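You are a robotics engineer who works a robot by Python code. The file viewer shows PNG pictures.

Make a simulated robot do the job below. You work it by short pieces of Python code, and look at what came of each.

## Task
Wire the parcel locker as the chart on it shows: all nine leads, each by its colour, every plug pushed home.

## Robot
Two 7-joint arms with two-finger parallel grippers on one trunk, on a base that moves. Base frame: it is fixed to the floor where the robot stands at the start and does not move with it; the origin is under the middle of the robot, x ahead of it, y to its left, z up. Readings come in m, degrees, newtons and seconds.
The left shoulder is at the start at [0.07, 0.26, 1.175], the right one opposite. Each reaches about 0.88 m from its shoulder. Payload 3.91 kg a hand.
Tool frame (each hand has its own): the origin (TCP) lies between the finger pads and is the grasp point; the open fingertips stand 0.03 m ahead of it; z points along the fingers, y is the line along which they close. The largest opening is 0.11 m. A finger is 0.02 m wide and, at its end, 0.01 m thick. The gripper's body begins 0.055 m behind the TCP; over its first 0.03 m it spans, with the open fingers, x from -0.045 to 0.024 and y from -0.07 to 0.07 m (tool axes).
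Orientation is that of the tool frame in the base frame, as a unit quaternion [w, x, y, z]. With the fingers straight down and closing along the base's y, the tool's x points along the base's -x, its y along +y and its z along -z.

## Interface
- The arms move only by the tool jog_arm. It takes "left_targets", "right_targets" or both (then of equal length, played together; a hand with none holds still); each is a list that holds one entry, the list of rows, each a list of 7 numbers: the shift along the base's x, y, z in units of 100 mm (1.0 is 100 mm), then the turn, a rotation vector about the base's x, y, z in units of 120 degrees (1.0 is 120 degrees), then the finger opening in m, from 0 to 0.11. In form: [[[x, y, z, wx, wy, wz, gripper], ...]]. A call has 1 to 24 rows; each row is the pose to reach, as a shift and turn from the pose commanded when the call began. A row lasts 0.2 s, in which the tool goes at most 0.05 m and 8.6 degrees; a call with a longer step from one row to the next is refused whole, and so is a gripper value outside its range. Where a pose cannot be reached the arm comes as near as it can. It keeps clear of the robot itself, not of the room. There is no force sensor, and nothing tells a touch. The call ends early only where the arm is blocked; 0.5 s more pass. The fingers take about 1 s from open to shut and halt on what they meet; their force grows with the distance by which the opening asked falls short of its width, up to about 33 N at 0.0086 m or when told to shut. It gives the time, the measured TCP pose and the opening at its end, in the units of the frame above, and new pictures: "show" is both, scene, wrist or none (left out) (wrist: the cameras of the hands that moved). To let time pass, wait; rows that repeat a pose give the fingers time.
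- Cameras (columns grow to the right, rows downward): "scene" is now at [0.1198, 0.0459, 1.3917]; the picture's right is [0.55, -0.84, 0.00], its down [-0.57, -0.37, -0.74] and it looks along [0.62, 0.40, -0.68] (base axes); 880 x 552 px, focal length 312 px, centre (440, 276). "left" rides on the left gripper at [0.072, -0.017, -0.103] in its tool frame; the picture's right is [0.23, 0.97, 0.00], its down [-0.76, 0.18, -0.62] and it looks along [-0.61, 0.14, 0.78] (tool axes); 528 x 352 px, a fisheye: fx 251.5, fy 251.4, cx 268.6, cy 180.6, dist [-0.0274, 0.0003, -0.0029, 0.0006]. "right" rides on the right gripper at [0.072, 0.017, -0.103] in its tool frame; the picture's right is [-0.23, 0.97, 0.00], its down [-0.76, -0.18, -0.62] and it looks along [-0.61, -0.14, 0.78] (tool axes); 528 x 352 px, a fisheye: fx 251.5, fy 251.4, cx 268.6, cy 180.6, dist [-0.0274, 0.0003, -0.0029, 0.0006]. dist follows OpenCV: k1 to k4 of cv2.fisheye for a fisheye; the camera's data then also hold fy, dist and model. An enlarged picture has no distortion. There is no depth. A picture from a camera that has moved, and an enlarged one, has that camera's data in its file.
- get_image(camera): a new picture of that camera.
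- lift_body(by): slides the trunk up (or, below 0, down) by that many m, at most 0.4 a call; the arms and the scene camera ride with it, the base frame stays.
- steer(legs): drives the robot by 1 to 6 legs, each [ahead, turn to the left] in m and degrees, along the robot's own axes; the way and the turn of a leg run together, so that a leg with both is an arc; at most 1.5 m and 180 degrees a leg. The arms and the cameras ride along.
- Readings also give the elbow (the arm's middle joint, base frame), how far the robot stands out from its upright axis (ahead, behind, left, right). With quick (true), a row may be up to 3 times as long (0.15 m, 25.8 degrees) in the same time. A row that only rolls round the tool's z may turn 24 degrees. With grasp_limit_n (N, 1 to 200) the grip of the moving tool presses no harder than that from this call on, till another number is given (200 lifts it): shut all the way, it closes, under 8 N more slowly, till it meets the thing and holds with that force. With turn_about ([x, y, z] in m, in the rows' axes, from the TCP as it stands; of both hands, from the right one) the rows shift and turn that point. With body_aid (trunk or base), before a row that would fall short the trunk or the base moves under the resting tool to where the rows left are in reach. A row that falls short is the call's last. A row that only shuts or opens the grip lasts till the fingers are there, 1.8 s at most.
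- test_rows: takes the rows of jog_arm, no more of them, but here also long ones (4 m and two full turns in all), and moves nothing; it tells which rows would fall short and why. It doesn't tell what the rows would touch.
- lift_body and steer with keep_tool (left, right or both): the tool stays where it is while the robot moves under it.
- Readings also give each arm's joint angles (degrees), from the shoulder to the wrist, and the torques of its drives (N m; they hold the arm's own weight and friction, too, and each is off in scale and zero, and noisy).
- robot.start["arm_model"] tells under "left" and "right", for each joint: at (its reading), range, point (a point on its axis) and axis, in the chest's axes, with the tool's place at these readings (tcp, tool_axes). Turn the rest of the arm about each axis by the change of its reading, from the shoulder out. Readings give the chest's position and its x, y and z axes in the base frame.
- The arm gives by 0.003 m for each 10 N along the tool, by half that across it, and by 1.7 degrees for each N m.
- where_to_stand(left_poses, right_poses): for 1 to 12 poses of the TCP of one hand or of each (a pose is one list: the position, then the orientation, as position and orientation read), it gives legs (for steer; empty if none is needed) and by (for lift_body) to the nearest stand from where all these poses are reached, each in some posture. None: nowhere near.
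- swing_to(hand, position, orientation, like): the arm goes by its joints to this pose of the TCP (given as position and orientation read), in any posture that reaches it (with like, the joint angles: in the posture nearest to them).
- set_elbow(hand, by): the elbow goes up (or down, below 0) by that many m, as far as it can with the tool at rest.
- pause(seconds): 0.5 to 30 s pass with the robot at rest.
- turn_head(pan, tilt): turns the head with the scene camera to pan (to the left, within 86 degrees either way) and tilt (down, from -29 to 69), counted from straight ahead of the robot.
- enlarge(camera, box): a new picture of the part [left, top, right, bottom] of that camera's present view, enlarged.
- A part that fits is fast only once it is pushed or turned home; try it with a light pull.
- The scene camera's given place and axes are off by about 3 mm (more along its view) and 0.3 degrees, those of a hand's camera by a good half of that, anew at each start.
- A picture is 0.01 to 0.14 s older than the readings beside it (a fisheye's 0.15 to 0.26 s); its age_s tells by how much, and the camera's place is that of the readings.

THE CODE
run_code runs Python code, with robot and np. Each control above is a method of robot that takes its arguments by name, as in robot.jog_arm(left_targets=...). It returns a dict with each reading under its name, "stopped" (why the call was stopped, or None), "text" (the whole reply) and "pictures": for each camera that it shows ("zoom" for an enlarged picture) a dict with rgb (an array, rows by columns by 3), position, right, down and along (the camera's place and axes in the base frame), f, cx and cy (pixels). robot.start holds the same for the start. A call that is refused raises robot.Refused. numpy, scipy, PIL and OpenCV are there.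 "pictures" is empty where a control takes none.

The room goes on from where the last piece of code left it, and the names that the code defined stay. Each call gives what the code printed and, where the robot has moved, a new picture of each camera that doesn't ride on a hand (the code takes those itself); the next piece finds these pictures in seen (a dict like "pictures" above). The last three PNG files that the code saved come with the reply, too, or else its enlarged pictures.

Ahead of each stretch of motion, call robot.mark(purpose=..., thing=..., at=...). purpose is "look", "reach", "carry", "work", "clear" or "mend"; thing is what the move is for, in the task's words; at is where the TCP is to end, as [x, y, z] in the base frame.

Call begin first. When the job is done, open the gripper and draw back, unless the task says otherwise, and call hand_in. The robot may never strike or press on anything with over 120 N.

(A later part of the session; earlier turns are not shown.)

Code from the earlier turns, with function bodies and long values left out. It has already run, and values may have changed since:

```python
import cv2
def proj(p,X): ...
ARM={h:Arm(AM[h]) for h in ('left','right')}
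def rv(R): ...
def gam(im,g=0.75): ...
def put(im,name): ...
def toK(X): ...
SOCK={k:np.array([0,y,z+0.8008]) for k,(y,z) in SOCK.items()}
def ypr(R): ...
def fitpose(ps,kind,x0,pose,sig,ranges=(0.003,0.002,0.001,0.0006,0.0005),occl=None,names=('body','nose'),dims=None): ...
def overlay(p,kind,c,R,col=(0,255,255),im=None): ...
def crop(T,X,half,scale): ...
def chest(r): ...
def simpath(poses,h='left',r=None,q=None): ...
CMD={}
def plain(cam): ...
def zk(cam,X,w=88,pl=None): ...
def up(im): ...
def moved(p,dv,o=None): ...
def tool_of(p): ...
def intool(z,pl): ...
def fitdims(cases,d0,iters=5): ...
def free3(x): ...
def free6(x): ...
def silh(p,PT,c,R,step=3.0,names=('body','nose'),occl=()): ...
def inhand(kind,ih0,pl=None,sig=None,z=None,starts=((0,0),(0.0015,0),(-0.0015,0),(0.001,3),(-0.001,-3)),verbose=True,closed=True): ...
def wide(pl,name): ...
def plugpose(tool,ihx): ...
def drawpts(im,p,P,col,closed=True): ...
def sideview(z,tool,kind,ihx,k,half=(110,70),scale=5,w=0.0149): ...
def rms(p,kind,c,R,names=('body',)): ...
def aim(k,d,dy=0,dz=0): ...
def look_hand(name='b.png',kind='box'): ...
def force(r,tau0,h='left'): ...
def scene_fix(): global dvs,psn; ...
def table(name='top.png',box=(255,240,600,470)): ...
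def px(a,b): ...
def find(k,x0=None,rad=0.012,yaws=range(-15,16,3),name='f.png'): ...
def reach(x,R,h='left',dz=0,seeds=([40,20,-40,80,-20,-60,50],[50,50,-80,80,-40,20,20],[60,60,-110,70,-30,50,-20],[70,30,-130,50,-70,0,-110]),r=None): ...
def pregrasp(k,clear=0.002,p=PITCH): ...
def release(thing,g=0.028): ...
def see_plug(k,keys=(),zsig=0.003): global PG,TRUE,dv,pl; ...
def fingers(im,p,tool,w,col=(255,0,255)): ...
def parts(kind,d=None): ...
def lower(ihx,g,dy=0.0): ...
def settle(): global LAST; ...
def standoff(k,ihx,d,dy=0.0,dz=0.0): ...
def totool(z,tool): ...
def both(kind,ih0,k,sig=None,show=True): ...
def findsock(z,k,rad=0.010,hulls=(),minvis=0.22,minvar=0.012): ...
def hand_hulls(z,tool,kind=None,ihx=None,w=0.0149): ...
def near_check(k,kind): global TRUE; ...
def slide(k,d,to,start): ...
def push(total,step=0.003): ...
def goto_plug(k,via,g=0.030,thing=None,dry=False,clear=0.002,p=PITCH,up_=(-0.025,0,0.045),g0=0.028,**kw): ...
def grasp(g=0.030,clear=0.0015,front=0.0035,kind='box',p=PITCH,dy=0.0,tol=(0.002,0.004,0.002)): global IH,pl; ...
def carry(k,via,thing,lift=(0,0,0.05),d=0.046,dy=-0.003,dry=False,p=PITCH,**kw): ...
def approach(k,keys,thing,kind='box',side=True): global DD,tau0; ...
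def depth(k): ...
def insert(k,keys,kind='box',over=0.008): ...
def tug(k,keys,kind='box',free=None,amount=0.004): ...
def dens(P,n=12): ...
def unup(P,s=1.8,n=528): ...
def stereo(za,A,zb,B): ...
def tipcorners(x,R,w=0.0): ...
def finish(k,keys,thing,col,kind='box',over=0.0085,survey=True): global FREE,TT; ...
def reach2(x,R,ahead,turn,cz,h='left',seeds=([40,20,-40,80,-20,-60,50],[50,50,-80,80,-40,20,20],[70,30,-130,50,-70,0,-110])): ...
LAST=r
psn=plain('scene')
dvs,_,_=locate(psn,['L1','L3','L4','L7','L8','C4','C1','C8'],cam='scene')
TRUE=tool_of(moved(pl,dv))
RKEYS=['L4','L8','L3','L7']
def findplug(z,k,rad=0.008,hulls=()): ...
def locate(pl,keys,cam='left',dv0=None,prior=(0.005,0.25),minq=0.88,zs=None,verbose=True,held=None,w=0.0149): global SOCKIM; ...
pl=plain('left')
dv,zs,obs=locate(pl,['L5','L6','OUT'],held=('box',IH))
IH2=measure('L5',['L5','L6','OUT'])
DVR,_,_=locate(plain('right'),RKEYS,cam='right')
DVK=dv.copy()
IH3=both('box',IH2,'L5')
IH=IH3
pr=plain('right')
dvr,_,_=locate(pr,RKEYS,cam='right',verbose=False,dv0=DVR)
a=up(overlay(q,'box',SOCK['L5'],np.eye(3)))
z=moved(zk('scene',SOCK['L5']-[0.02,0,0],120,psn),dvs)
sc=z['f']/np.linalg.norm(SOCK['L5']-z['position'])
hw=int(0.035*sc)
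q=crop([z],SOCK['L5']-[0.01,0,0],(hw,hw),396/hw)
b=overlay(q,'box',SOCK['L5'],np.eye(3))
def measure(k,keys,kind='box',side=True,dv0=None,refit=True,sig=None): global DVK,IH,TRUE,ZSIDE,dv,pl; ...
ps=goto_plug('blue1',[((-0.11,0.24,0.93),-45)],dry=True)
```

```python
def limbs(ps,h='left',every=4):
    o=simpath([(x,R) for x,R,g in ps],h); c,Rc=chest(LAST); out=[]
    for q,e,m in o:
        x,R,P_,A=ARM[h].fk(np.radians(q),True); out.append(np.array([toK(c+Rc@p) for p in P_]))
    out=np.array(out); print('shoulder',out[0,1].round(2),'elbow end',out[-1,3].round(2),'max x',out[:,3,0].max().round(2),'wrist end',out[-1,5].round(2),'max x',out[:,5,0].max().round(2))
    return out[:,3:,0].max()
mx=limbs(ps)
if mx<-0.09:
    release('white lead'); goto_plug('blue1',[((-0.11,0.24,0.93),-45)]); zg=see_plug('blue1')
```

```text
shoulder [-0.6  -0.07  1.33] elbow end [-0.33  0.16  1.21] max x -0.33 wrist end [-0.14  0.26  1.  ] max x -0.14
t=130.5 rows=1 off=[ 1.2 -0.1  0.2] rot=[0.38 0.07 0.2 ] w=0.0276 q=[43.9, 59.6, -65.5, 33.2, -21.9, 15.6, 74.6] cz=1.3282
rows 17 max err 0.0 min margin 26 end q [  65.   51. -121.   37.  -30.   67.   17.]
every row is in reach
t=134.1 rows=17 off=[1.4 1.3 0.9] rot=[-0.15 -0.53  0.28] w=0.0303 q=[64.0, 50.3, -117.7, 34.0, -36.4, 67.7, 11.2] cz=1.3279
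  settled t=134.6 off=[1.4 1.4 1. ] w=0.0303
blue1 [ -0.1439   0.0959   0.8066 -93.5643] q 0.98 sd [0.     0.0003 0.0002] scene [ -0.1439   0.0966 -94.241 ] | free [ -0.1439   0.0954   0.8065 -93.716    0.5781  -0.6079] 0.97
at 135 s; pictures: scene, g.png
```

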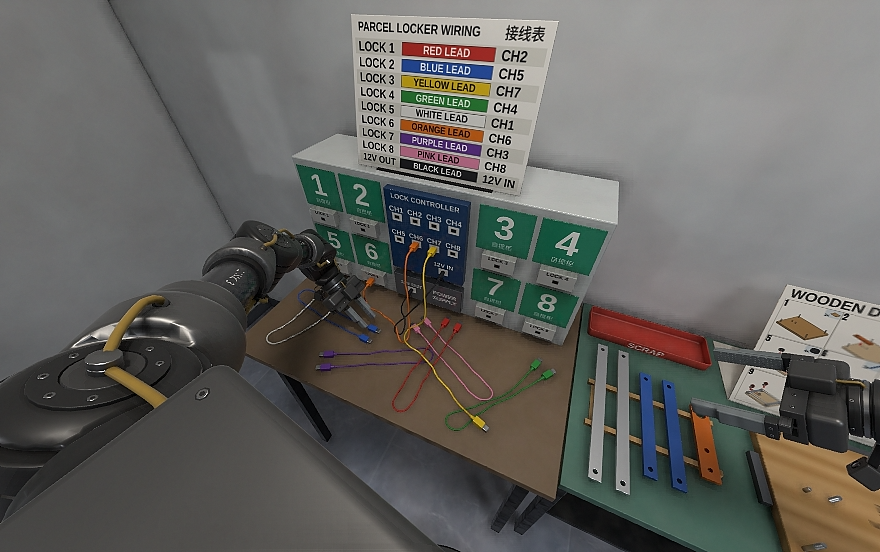

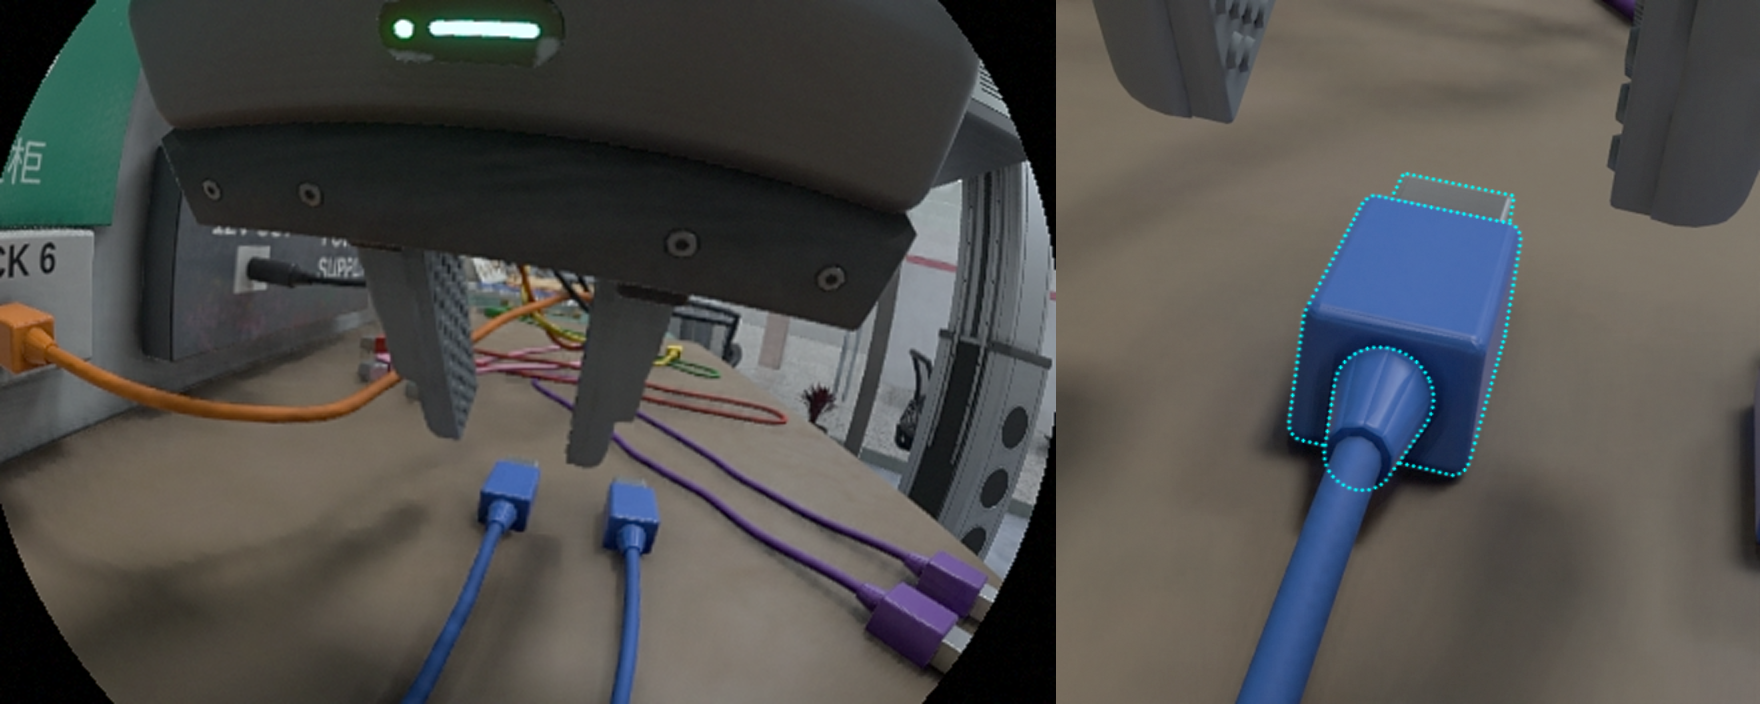

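```python
ok=grasp(0.030,front=0.0045); print(ok)
ps=carry('C5',[((-0.115,0.125,1.0),-40)], 'blue lead', lift=(0,0.012,0.05), dry=True); limbs(ps)
```

```text
move mm [ -0.4  -6.6 -25.5] [0.1 0.5 0.5]
t=135.8 rows=4 off=[ 2.5 -0.2 -0.1] rot=[ 0.02 -0.33  0.31] w=0.0303 q=[59.7, 46.3, -117.7, 27.3, -32.4, 70.4, 14.0] cz=1.3279
  settled t=136.3 off=[ 2.4  0.  -0. ] w=0.0303
  in hand: d mm [-0.97 -0.66 -0.21] ypr [-0.01 -0.22 -0.04] q 0.99 sd [0.51 0.06 0.16] [0.22 0.23 0.38] others [0.98, 0.98, 0.98]
t=137.1 rows=1 off=[ 2.6  0.  -0.1] rot=[ 0.02 -0.33  0.31] w=0.0151 q=[59.7, 46.2, -117.7, 27.1, -32.3, 70.5, 14.1] cz=1.3279
  settled t=137.6 off=[ 2.6  0.  -0.1] w=0.0151
  in hand: d mm [0.15 0.07 0.3 ] ypr [ 0.7  -1.37 -0.62] q 0.91 sd [0.36 0.11 0.12] [0.25 0.21 0.33] others [0.74, 0.74]
True
rows 17 max err 0.0001 min margin 27 end q [ 64.  74. -70. 111. -51. -36. 120.]
every row is in reach
[-0.1449  0.1302  0.8384] -93 cam [-0.154  0.255  0.867]
[-0.1448  0.1348  0.8579] -93 cam [-0.154  0.259  0.887]
[-0.1436  0.139   0.8831] -91 cam [-0.158  0.263  0.912]
[-0.1395  0.1375  0.9019] -83 cam [-0.169  0.259  0.931]
[-0.1351  0.1353  0.9194] -76 cam [-0.181  0.251  0.948]
[-0.1307  0.133   0.937 ] -68 cam [-0.192  0.242  0.966]
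[-0.1264  0.1308  0.9545] -60 cam [-0.202  0.23   0.983]
[-0.122   0.1286  0.972 ] -52 cam [-0.211  0.216  1.001]
[-0.1176  0.1263  0.9895] -44 cam [-0.218  0.201  1.018]
[-0.1122  0.1207  1.0054] -36 cam [-0.222  0.181  1.034]
[-0.1055  0.1107  1.0192] -28 cam [-0.222  0.155  1.047]
[-0.0988  0.1005  1.0329] -20 cam [-0.221  0.129  1.06 ]
[-0.0924  0.0908  1.0457] -13 cam [-0.217  0.103  1.072]
[-0.0875  0.0834  1.0557] -7 cam [-0.213  0.083  1.082]
[-0.084   0.0781  1.0628] -3 cam [-0.209  0.069  1.089]
[-0.0819  0.0749  1.0671] -1 cam [-0.207  0.061  1.093]
[-0.0812  0.0739  1.0684] 0 cam [-0.206  0.058  1.094]
shoulder [-0.6  -0.07  1.33] elbow end [-0.42  0.26  1.28] max x -0.33 wrist end [-0.21  0.07  1.21] max x -0.14
at 138 s; pictures: scene, h.png
```

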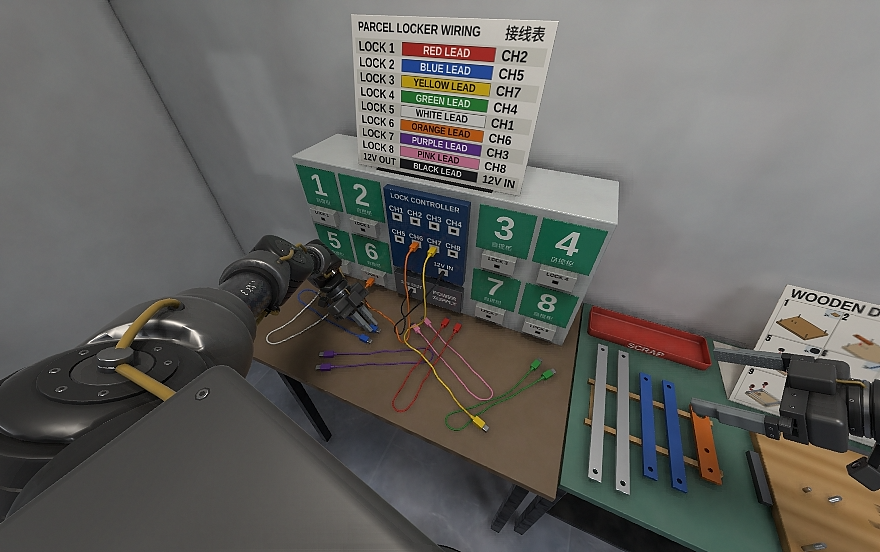

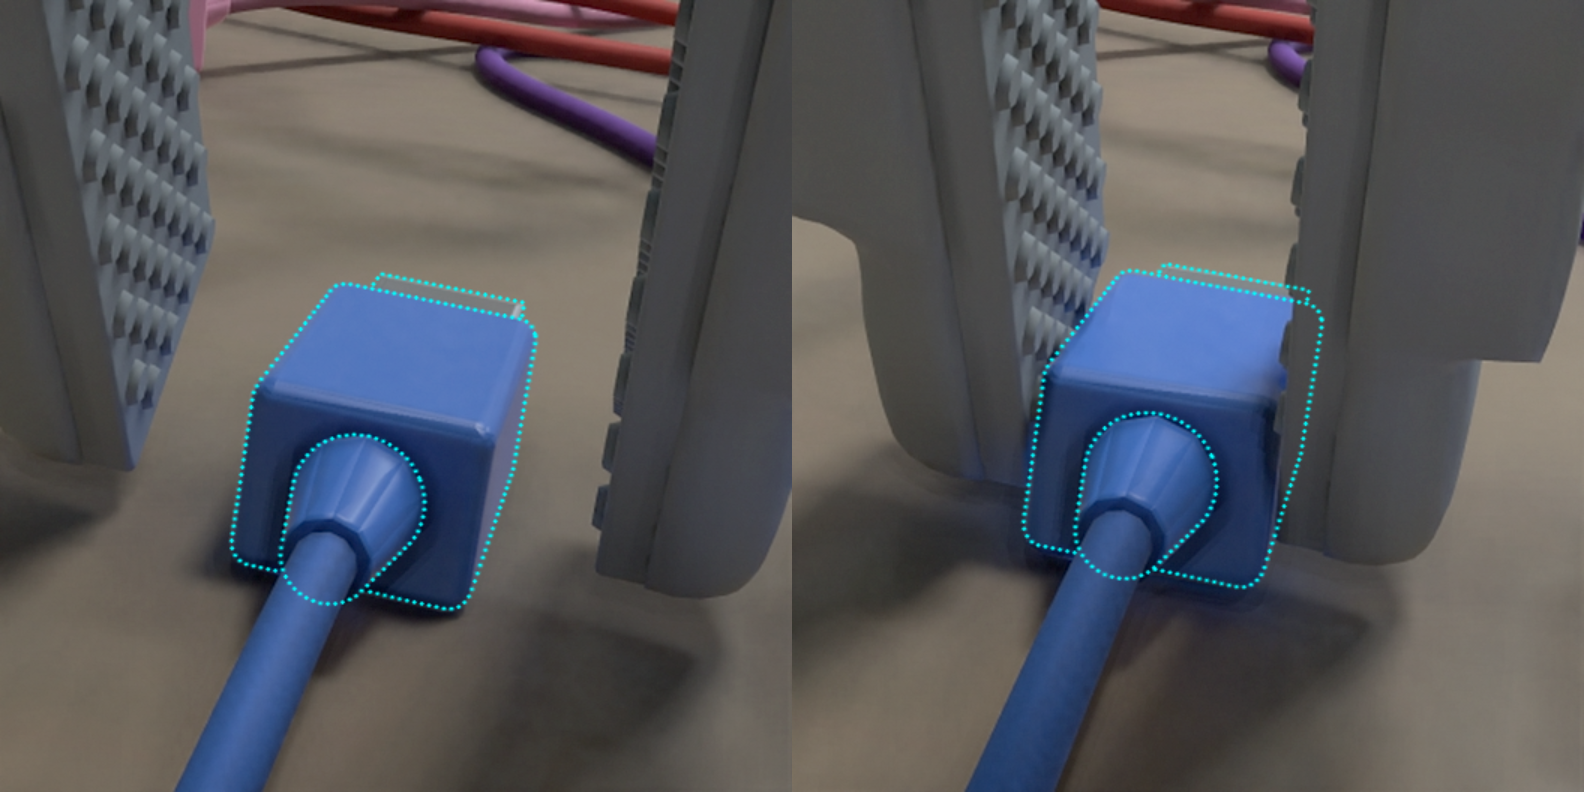

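```python
carry('C5',[((-0.115,0.125,1.0),-40)], 'blue lead', lift=(0,0.012,0.05))
IH2=measure('C5',['C5','L2','L1','C8','L3','C6','L6']); IH3=both('box',IH2,'C5')
```

```text
rows 17 max err 0.0001 min margin 27 end q [ 64.  74. -70. 111. -51. -36. 120.]
every row is in reach
t=141.5 rows=17 off=[ 3.   0.3 -0.5] rot=[ 0.18 -0.15  0.24] w=0.015 q=[68.9, 74.5, -75.5, 111.2, -50.3, -35.5, 120.5] cz=1.3259
  settled t=142.3 off=[ 2.9  0.2 -0.7] w=0.015
  in hand: d mm [ 0.05  0.01 -0.29] ypr [-0.17 -0.02 -0.11] q 0.86 sd [0.28 0.1  0.1 ] [0.23 0.23 0.27] others [0.82]
  loc mm [ 0.69  0.42 -2.72] deg [-0.1  -0.2   0.02] sd [0.22 0.19 0.54] [0.03 0.16 0.04]
  res {'C5': [0.01, 0.01, 0.99], 'L2': [-0.1, -0.04, 0.99], 'L1': [-0.0, 0.09, 0.99], 'C8': [-0.1, -0.07, 0.99], 'L3': [0.1, -0.01, 1.0], 'C6': [0.1, 0.0, 0.94], 'L6': [-0.15, -0.78, 0.91]}
true-cmd [ 5.73  2.17 -3.46] [ 0.05 -0.36 -0.  ]
PLUG - SOCKET mm [-43.57  -2.31  -1.05] ypr [-0.17  0.33 -0.06] torques [15.93, 5.29, 6.46, 0.97, 0.9, -0.41, -0.05]
  starts [(0.82, np.float64(-1.2)), (0.8, np.float64(-1.2)), (0.79, np.float64(-1.2))]
  both: d mm [-1.19 -0.26  0.39] [-0.11 -0.35 -0.12] sd [0.21 0.11 0.09] PLUG - SOCKET mm [-44.77  -2.56  -0.67] ypr [-0.28 -0.02 -0.18]
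at 142 s; pictures: scene, a.png, m.png
```

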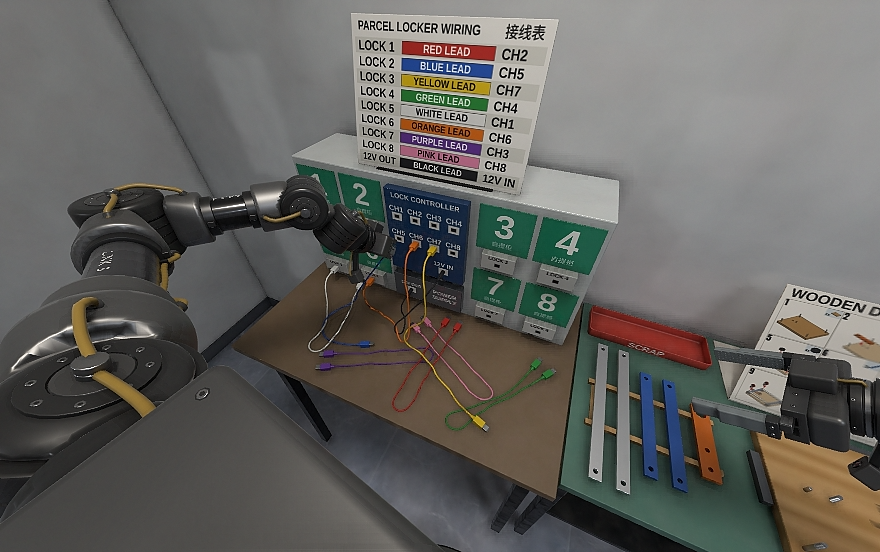

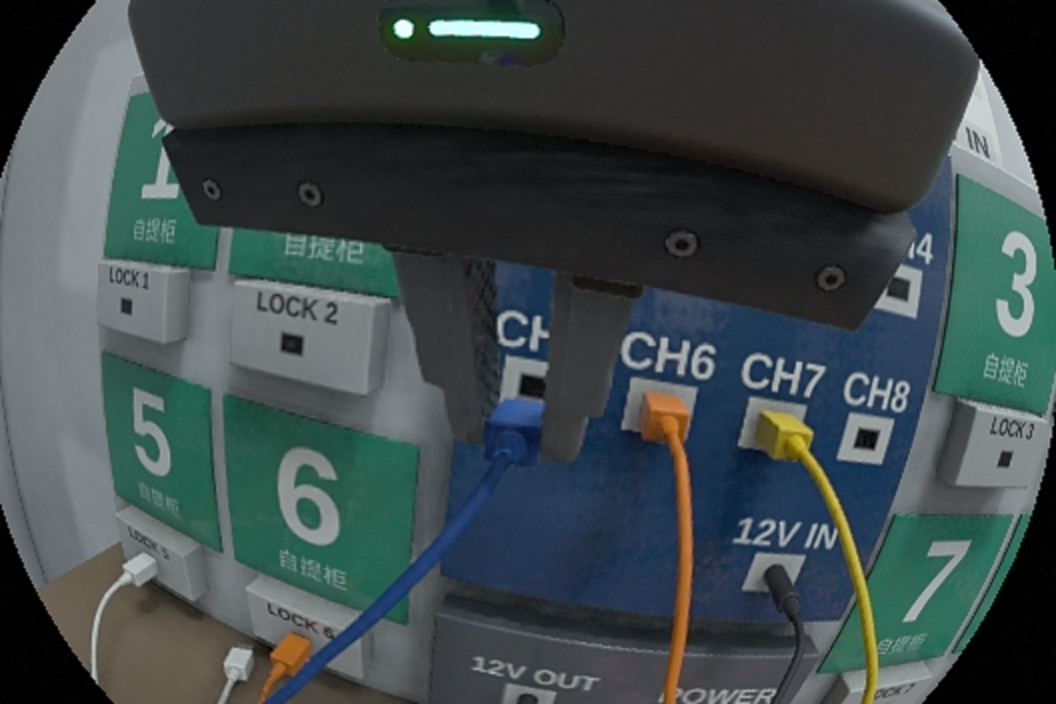

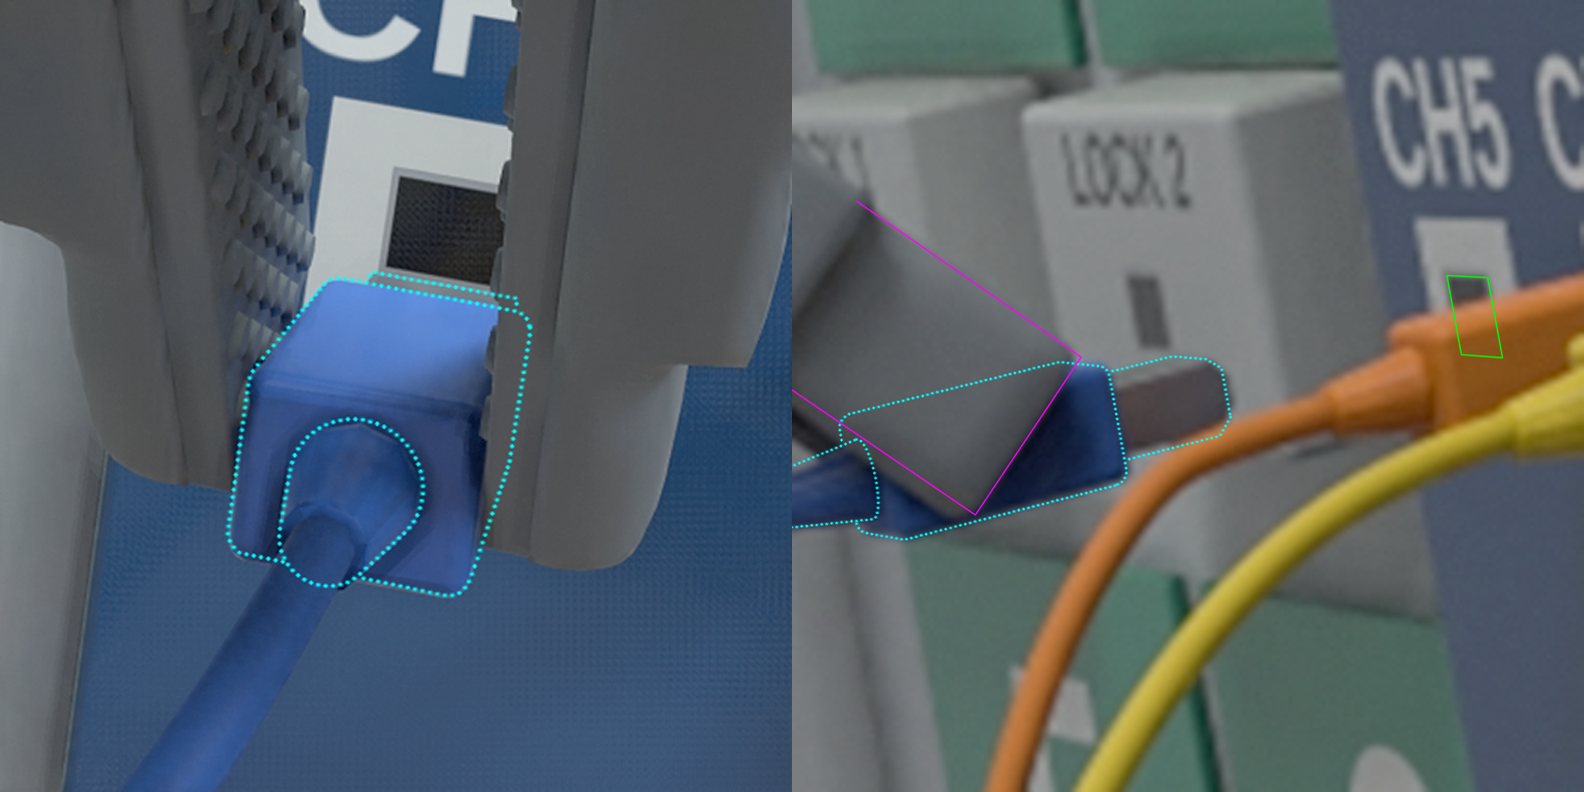

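```python
IH=IH3; SKEYS=['L4','L8','C4','L7','L3','C3']
print(finish('C5',['L2','L1','C8','L3','C6'],'blue lead','blue'))
```

```text
t=143.6 rows=5 off=[2.9 0.9 0.6] rot=[0.37 0.2  0.34] w=0.015 q=[69.8, 71.2, -74.7, 105.0, -51.0, -34.0, 118.1] cz=1.3259
  settled t=144.1 off=[2.8 0.8 0.7] w=0.015
  loc mm [ 1.7   0.1  -3.32] deg [-0.07  0.01  0.06] sd [0.24 0.32 0.7 ] [0.03 0.23 0.06]
  res {'L2': [-0.0, -0.01, 0.99], 'L1': [0.01, 0.09, 0.99], 'C8': [-0.04, -0.02, 0.99], 'L3': [0.0, 0.04, 1.0], 'C6': [0.24, 0.05, 0.96]}
true-cmd [ 4.96  2.4  -2.66] [0.26 0.01 0.18]
PLUG - SOCKET mm [-16.92   0.41   0.61] ypr [ 0.18 -0.36  0.21] torques [17.03, 5.2, 6.73, 1.25, 0.94, -0.39, -0.06]
  socket seen at [0.   0.04 0.08] match 0.99
t=146.3 rows=9 off=[-6.7 -0.   1.4] rot=[0.54 1.08 0.12] w=0.015 q=[70.2, 68.7, -74.2, 99.9, -51.0, -32.0, 115.4] cz=1.3252
  settled t=146.8 off=[-6.7 -0.   1.5] w=0.015
push N [14.5  1.3 -0.1]
  loc mm [ 2.09  0.43 -2.27] deg [-0.06 -0.04  0.01] sd [0.25 0.35 0.64] [0.04 0.24 0.07]
  res {'L2': [-0.0, -0.0, 0.99], 'L1': [0.06, 0.05, 0.99], 'C8': [-0.04, -0.0, 0.99], 'C6': [0.23, 0.06, 0.86]}
true-cmd [-3.39  2.38 -2.2 ] [ 0.42  0.96 -0.03]
PLUG - SOCKET mm [-0.23 -0.02  0.03] ypr [-0.2  -0.95  0.16] torques [24.45, 2.37, 9.57, -1.67, 3.06, -1.62, -0.06]
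t=147.6 rows=3 off=[ 5.8  0.  -0.2] rot=[ 0.4  -0.04  0.22] w=0.015 q=[69.4, 69.8, -74.0, 102.0, -49.6, -33.3, 115.7] cz=1.3254
  settled t=148.1 off=[ 5.8  0.  -0.2] w=0.015
push N [-3.5 -2.3  0.3]
  loc mm [ 2.7   0.74 -2.93] deg [-0.02 -0.02  0.05] sd [0.24 0.35 0.65] [0.04 0.24 0.07]
  res {'L2': [-0.0, -0.0, 0.99], 'L1': [0.05, 0.04, 0.99], 'C8': [-0.06, -0.0, 0.99], 'C6': [0.24, 0.08, 0.82]}
true-cmd [ 8.39  2.26 -2.99] [ 0.28 -0.23  0.14]
PLUG - SOCKET mm [-0.31 -0.11 -0.12] ypr [-0.04  0.23  0.02] torques [16.27, 4.49, 6.22, 2.67, 0.68, 0.39, -0.15]
moved in the pull mm -0.09
True
at 148 s; pictures: scene, n.png, m.png, top.png
```

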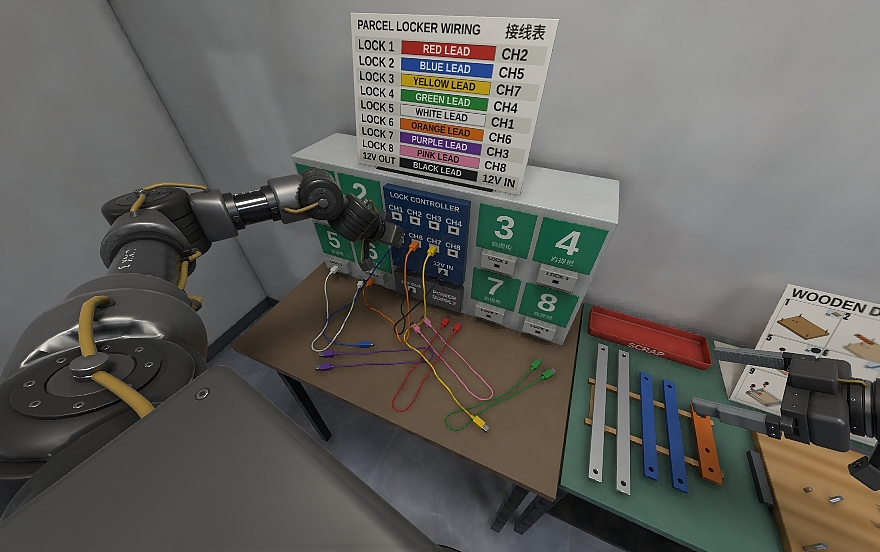

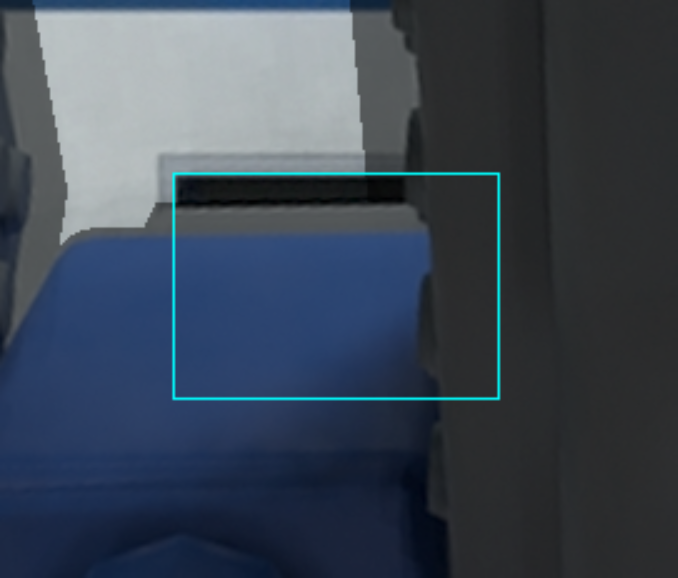

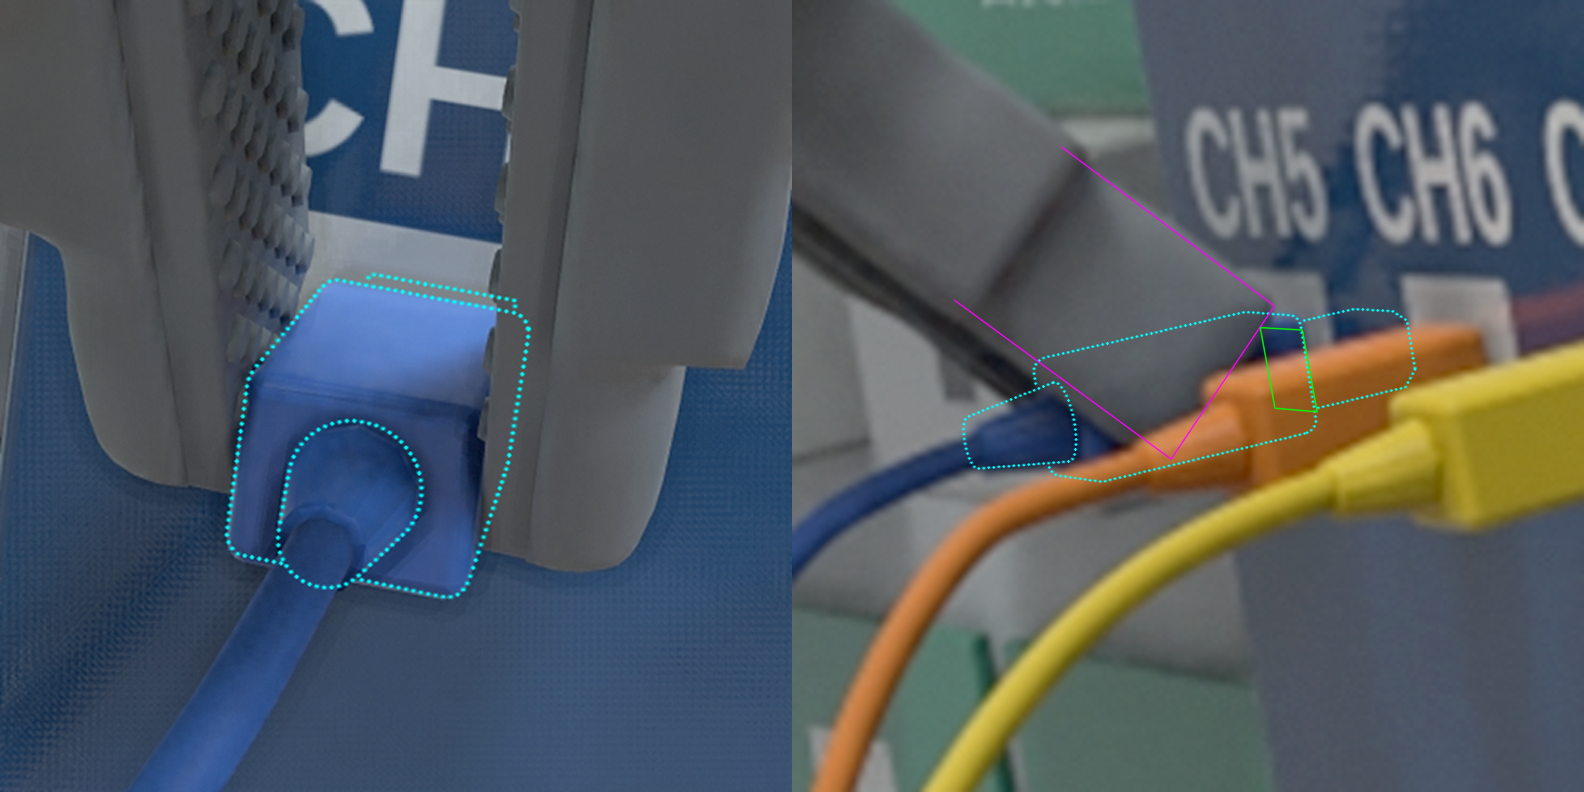

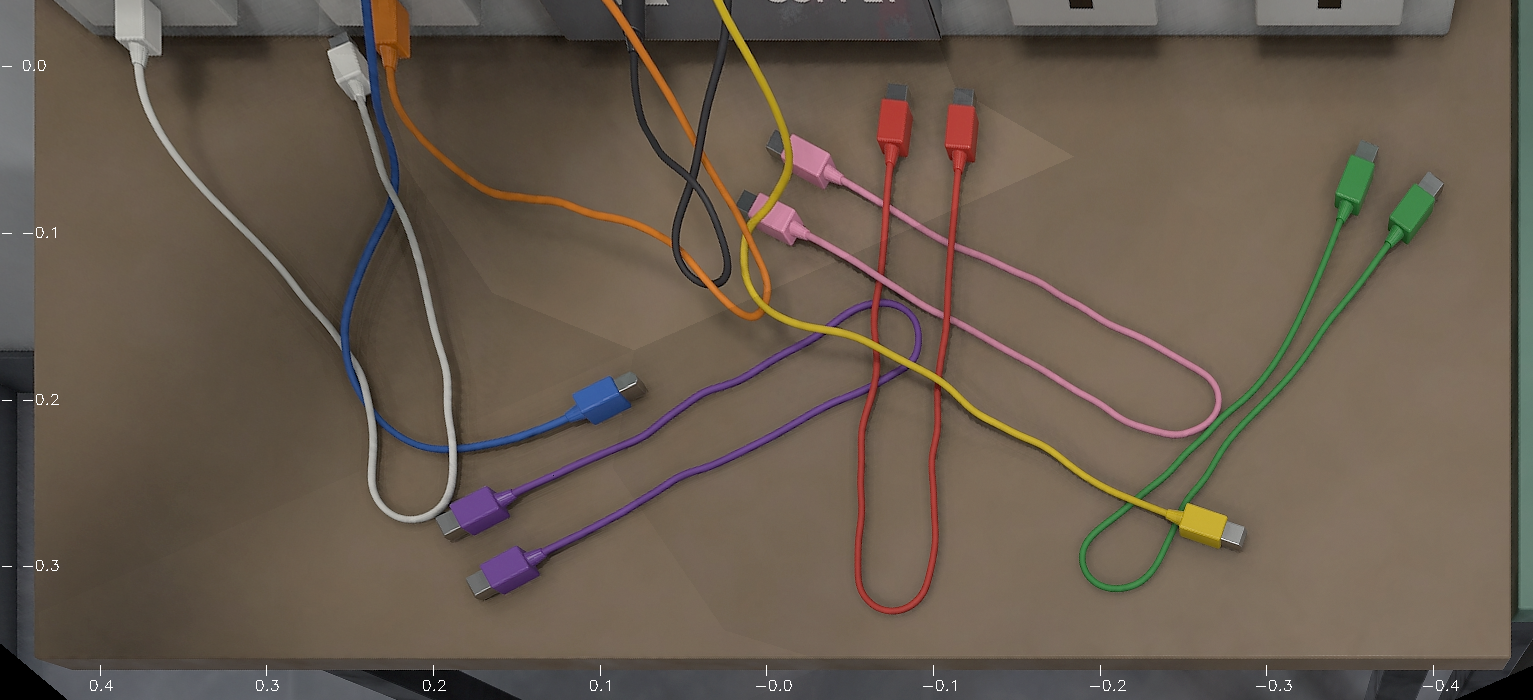

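```python
X=np.array([-0.02,0.24,0.815])
pl=plain('left'); print(proj(pl,X))
pr=plain('right'); dvr,_,_=locate(pr,RKEYS,cam='right',verbose=False,dv0=DVR)
zs_=moved(zk('scene',X,100,psn),dvs); zr_=moved(zk('right',X,70,pr),dvr)
def cr(z,X,r=0.05):
    sc=z['f']/np.linalg.norm(X-z['position']); hw=int(r*sc); return crop([z],X,(hw,hw),396/hw)
put(np.hstack([cv2.resize(i,(792,792)) for i in (gam(cr(zs_,X)['rgb']),up(gam(cr(zr_,X,0.07)['rgb'])))]),'k.png'); wide(pl,'a.png')
```

```text
[424.027   -1.2263]
at 148 s; pictures: k.png, a.png
```

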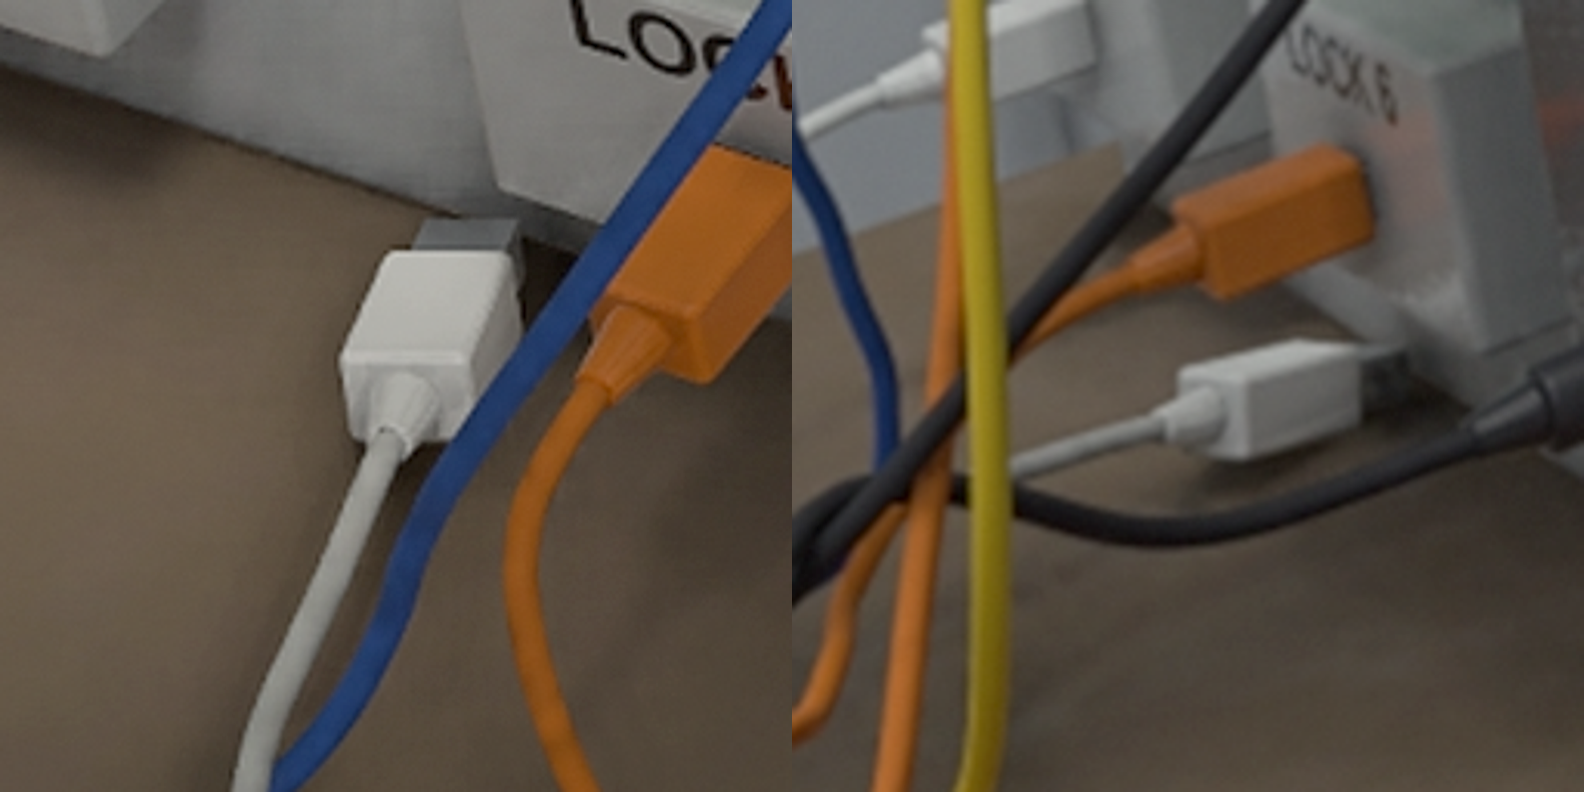

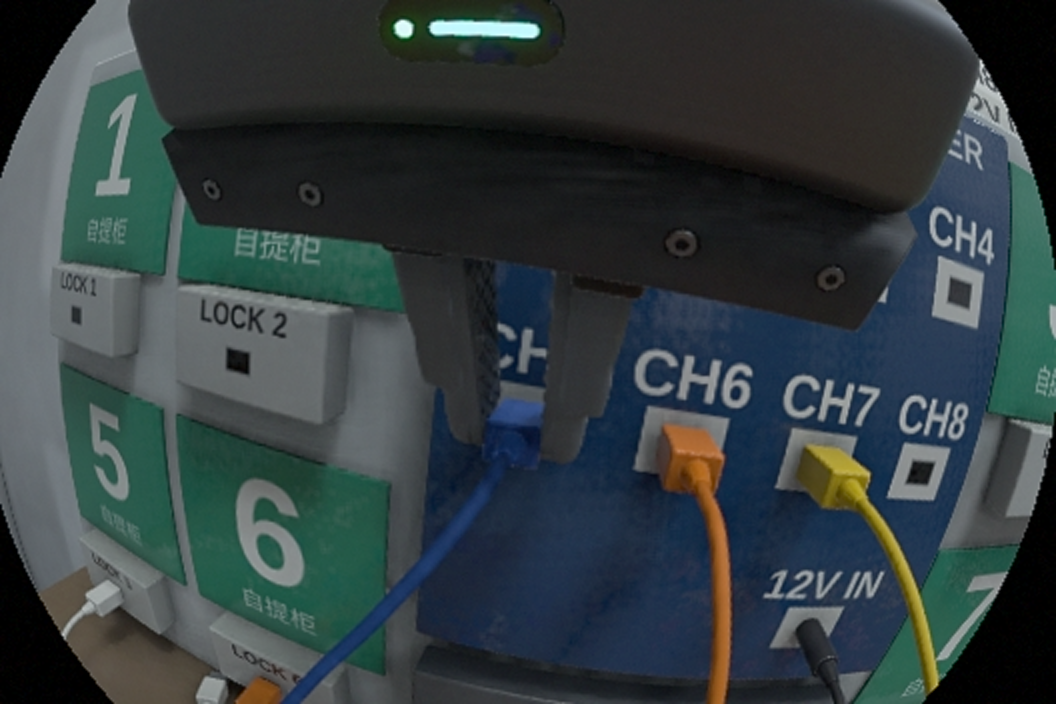

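```python
best=None
for y0 in (0.245,0.25):
  for x0_ in (0.002,0.007):
    x,q,sd=fitpose([zs_,zr_],'box',[x0_,y0,0.805,20,0,0],free6,[0.01,0.01,0.005,10,10,10],ranges=(0.003,0.002,0.001,0.0006,0.0005),names=('body',))
    print(x,q)
    if best is None or q>best[0]: best=(q,x)
W2=best[1]; a=overlay(cr(zs_,X),'box',*free6(W2)); b=up(overlay(cr(zr_,X,0.07),'box',*free6(W2)))
put(np.hstack([cv2.resize(i,(792,792)) for i in (a,b)]),'k.png')
X2=np.array([-0.11,0.18,0.90])
zs2=moved(zk('scene',X2,260,psn),dvs); zr2=moved(zk('right',X2,150,pr),dvr)
put(gam(zs2['rgb']),'s2.png'); put(gam(zr2['rgb']),'r2.png'); print(zs2['rgb'].shape,zr2['rgb'].shape)
```

```text
[  0.0028   0.2471   0.8042  25.7098   1.7177 -13.7148] 0.42038216560509556
[ 0.007   0.2427  0.8105 10.4592 19.4958 -9.6907] 0.40853658536585363
[ 0.0068  0.252   0.806  22.8429  0.5196 -0.7267] 0.554140127388535
[ 0.0067  0.2519  0.806  23.1782 -0.822  -1.258 ] 0.5641025641025641
(552, 880, 3) (528, 528, 3)
at 148 s; pictures: k.png, s2.png, r2.png
```

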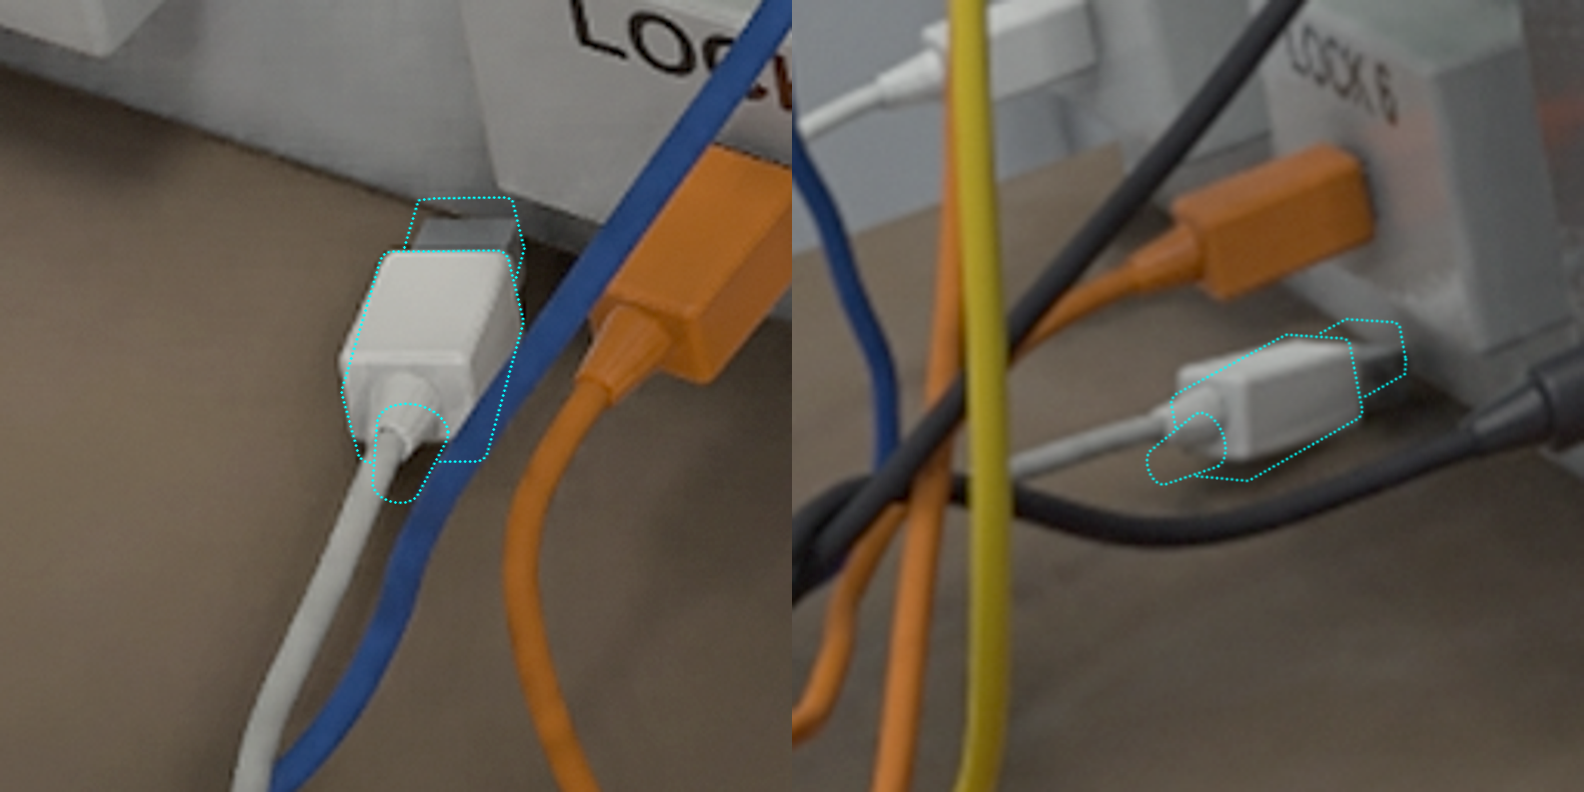

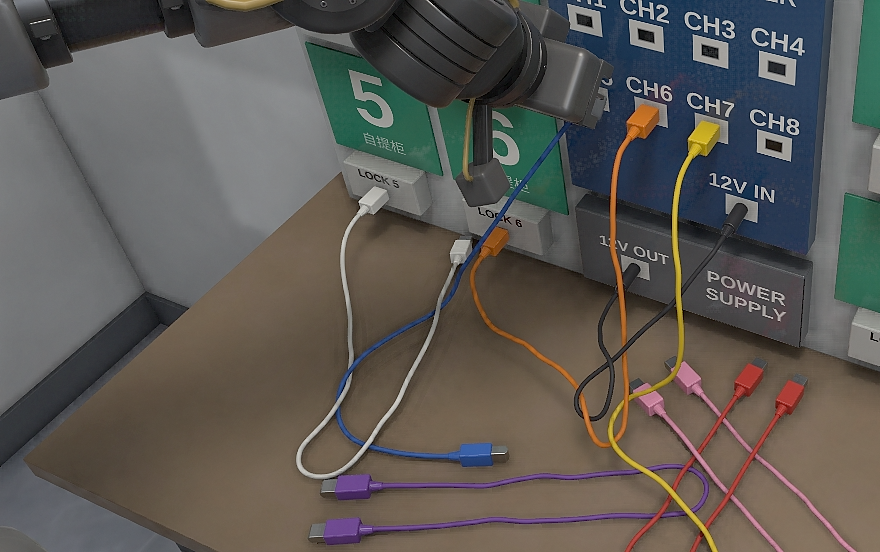

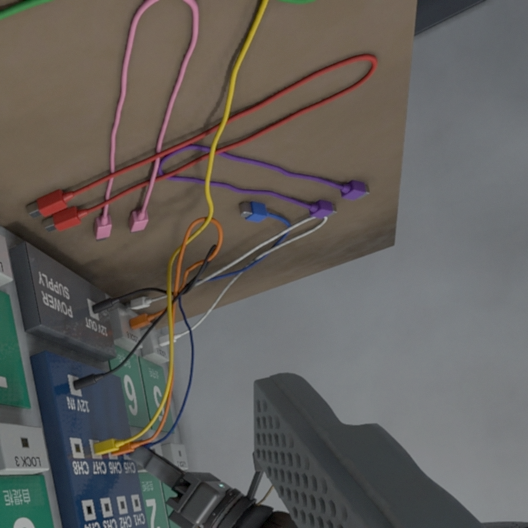

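```python
best=None
for pt in (-14,-10,-18):
    x,q,sd=fitpose([zs_,zr_],'box',[0.0065,0.251,0.805,18,pt,0],free6,[0.01,0.01,0.005,10,10,10],ranges=(0.002,0.001,0.0006,0.0005),names=('body',))
    print(x,q)
    if best is None or q>best[0]: best=(q,x)
W2=best[1]; a=overlay(cr(zs_,X),'box',*free6(W2)); b=up(overlay(cr(zr_,X,0.07),'box',*free6(W2)))
put(np.hstack([cv2.resize(i,(792,792)) for i in (a,b)]),'k.png')
print('blue'); print(stereo(zs2,[(560,135),(540,162),(520,190),(500,218),(480,245),(463,270),(452,295),(437,310),(410,324),(380,341)],zr2,[(160,447),(172,432),(184,410),(191,380),(192,345),(187,322),(181,305),(186,292),(205,282),(235,274),(258,260)]).round(3))
```

```text
[  0.0071   0.2523   0.8043  23.1094 -12.6022  -0.6736] 0.8881578947368421
[  0.0071   0.2523   0.8043  23.1029 -12.5612  -0.6766] 0.881578947368421
[  0.0071   0.2524   0.8043  23.135  -12.731   -0.6751] 0.875
blue
[[-0.053  0.077  1.042  0.001]
 [-0.069  0.088  1.023  0.001]
 [-0.081  0.101  1.     0.001]
 [-0.089  0.12   0.97   0.001]
 [-0.09   0.146  0.931  0.001]
 [-0.085  0.175  0.885  0.001]
 [-0.081  0.198  0.839  0.   ]
 [-0.094  0.209  0.827  0.   ]
 [-0.112  0.227  0.819  0.   ]
 [-0.14   0.239  0.82   0.001]]
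at 148 s; pictures: k.png
```

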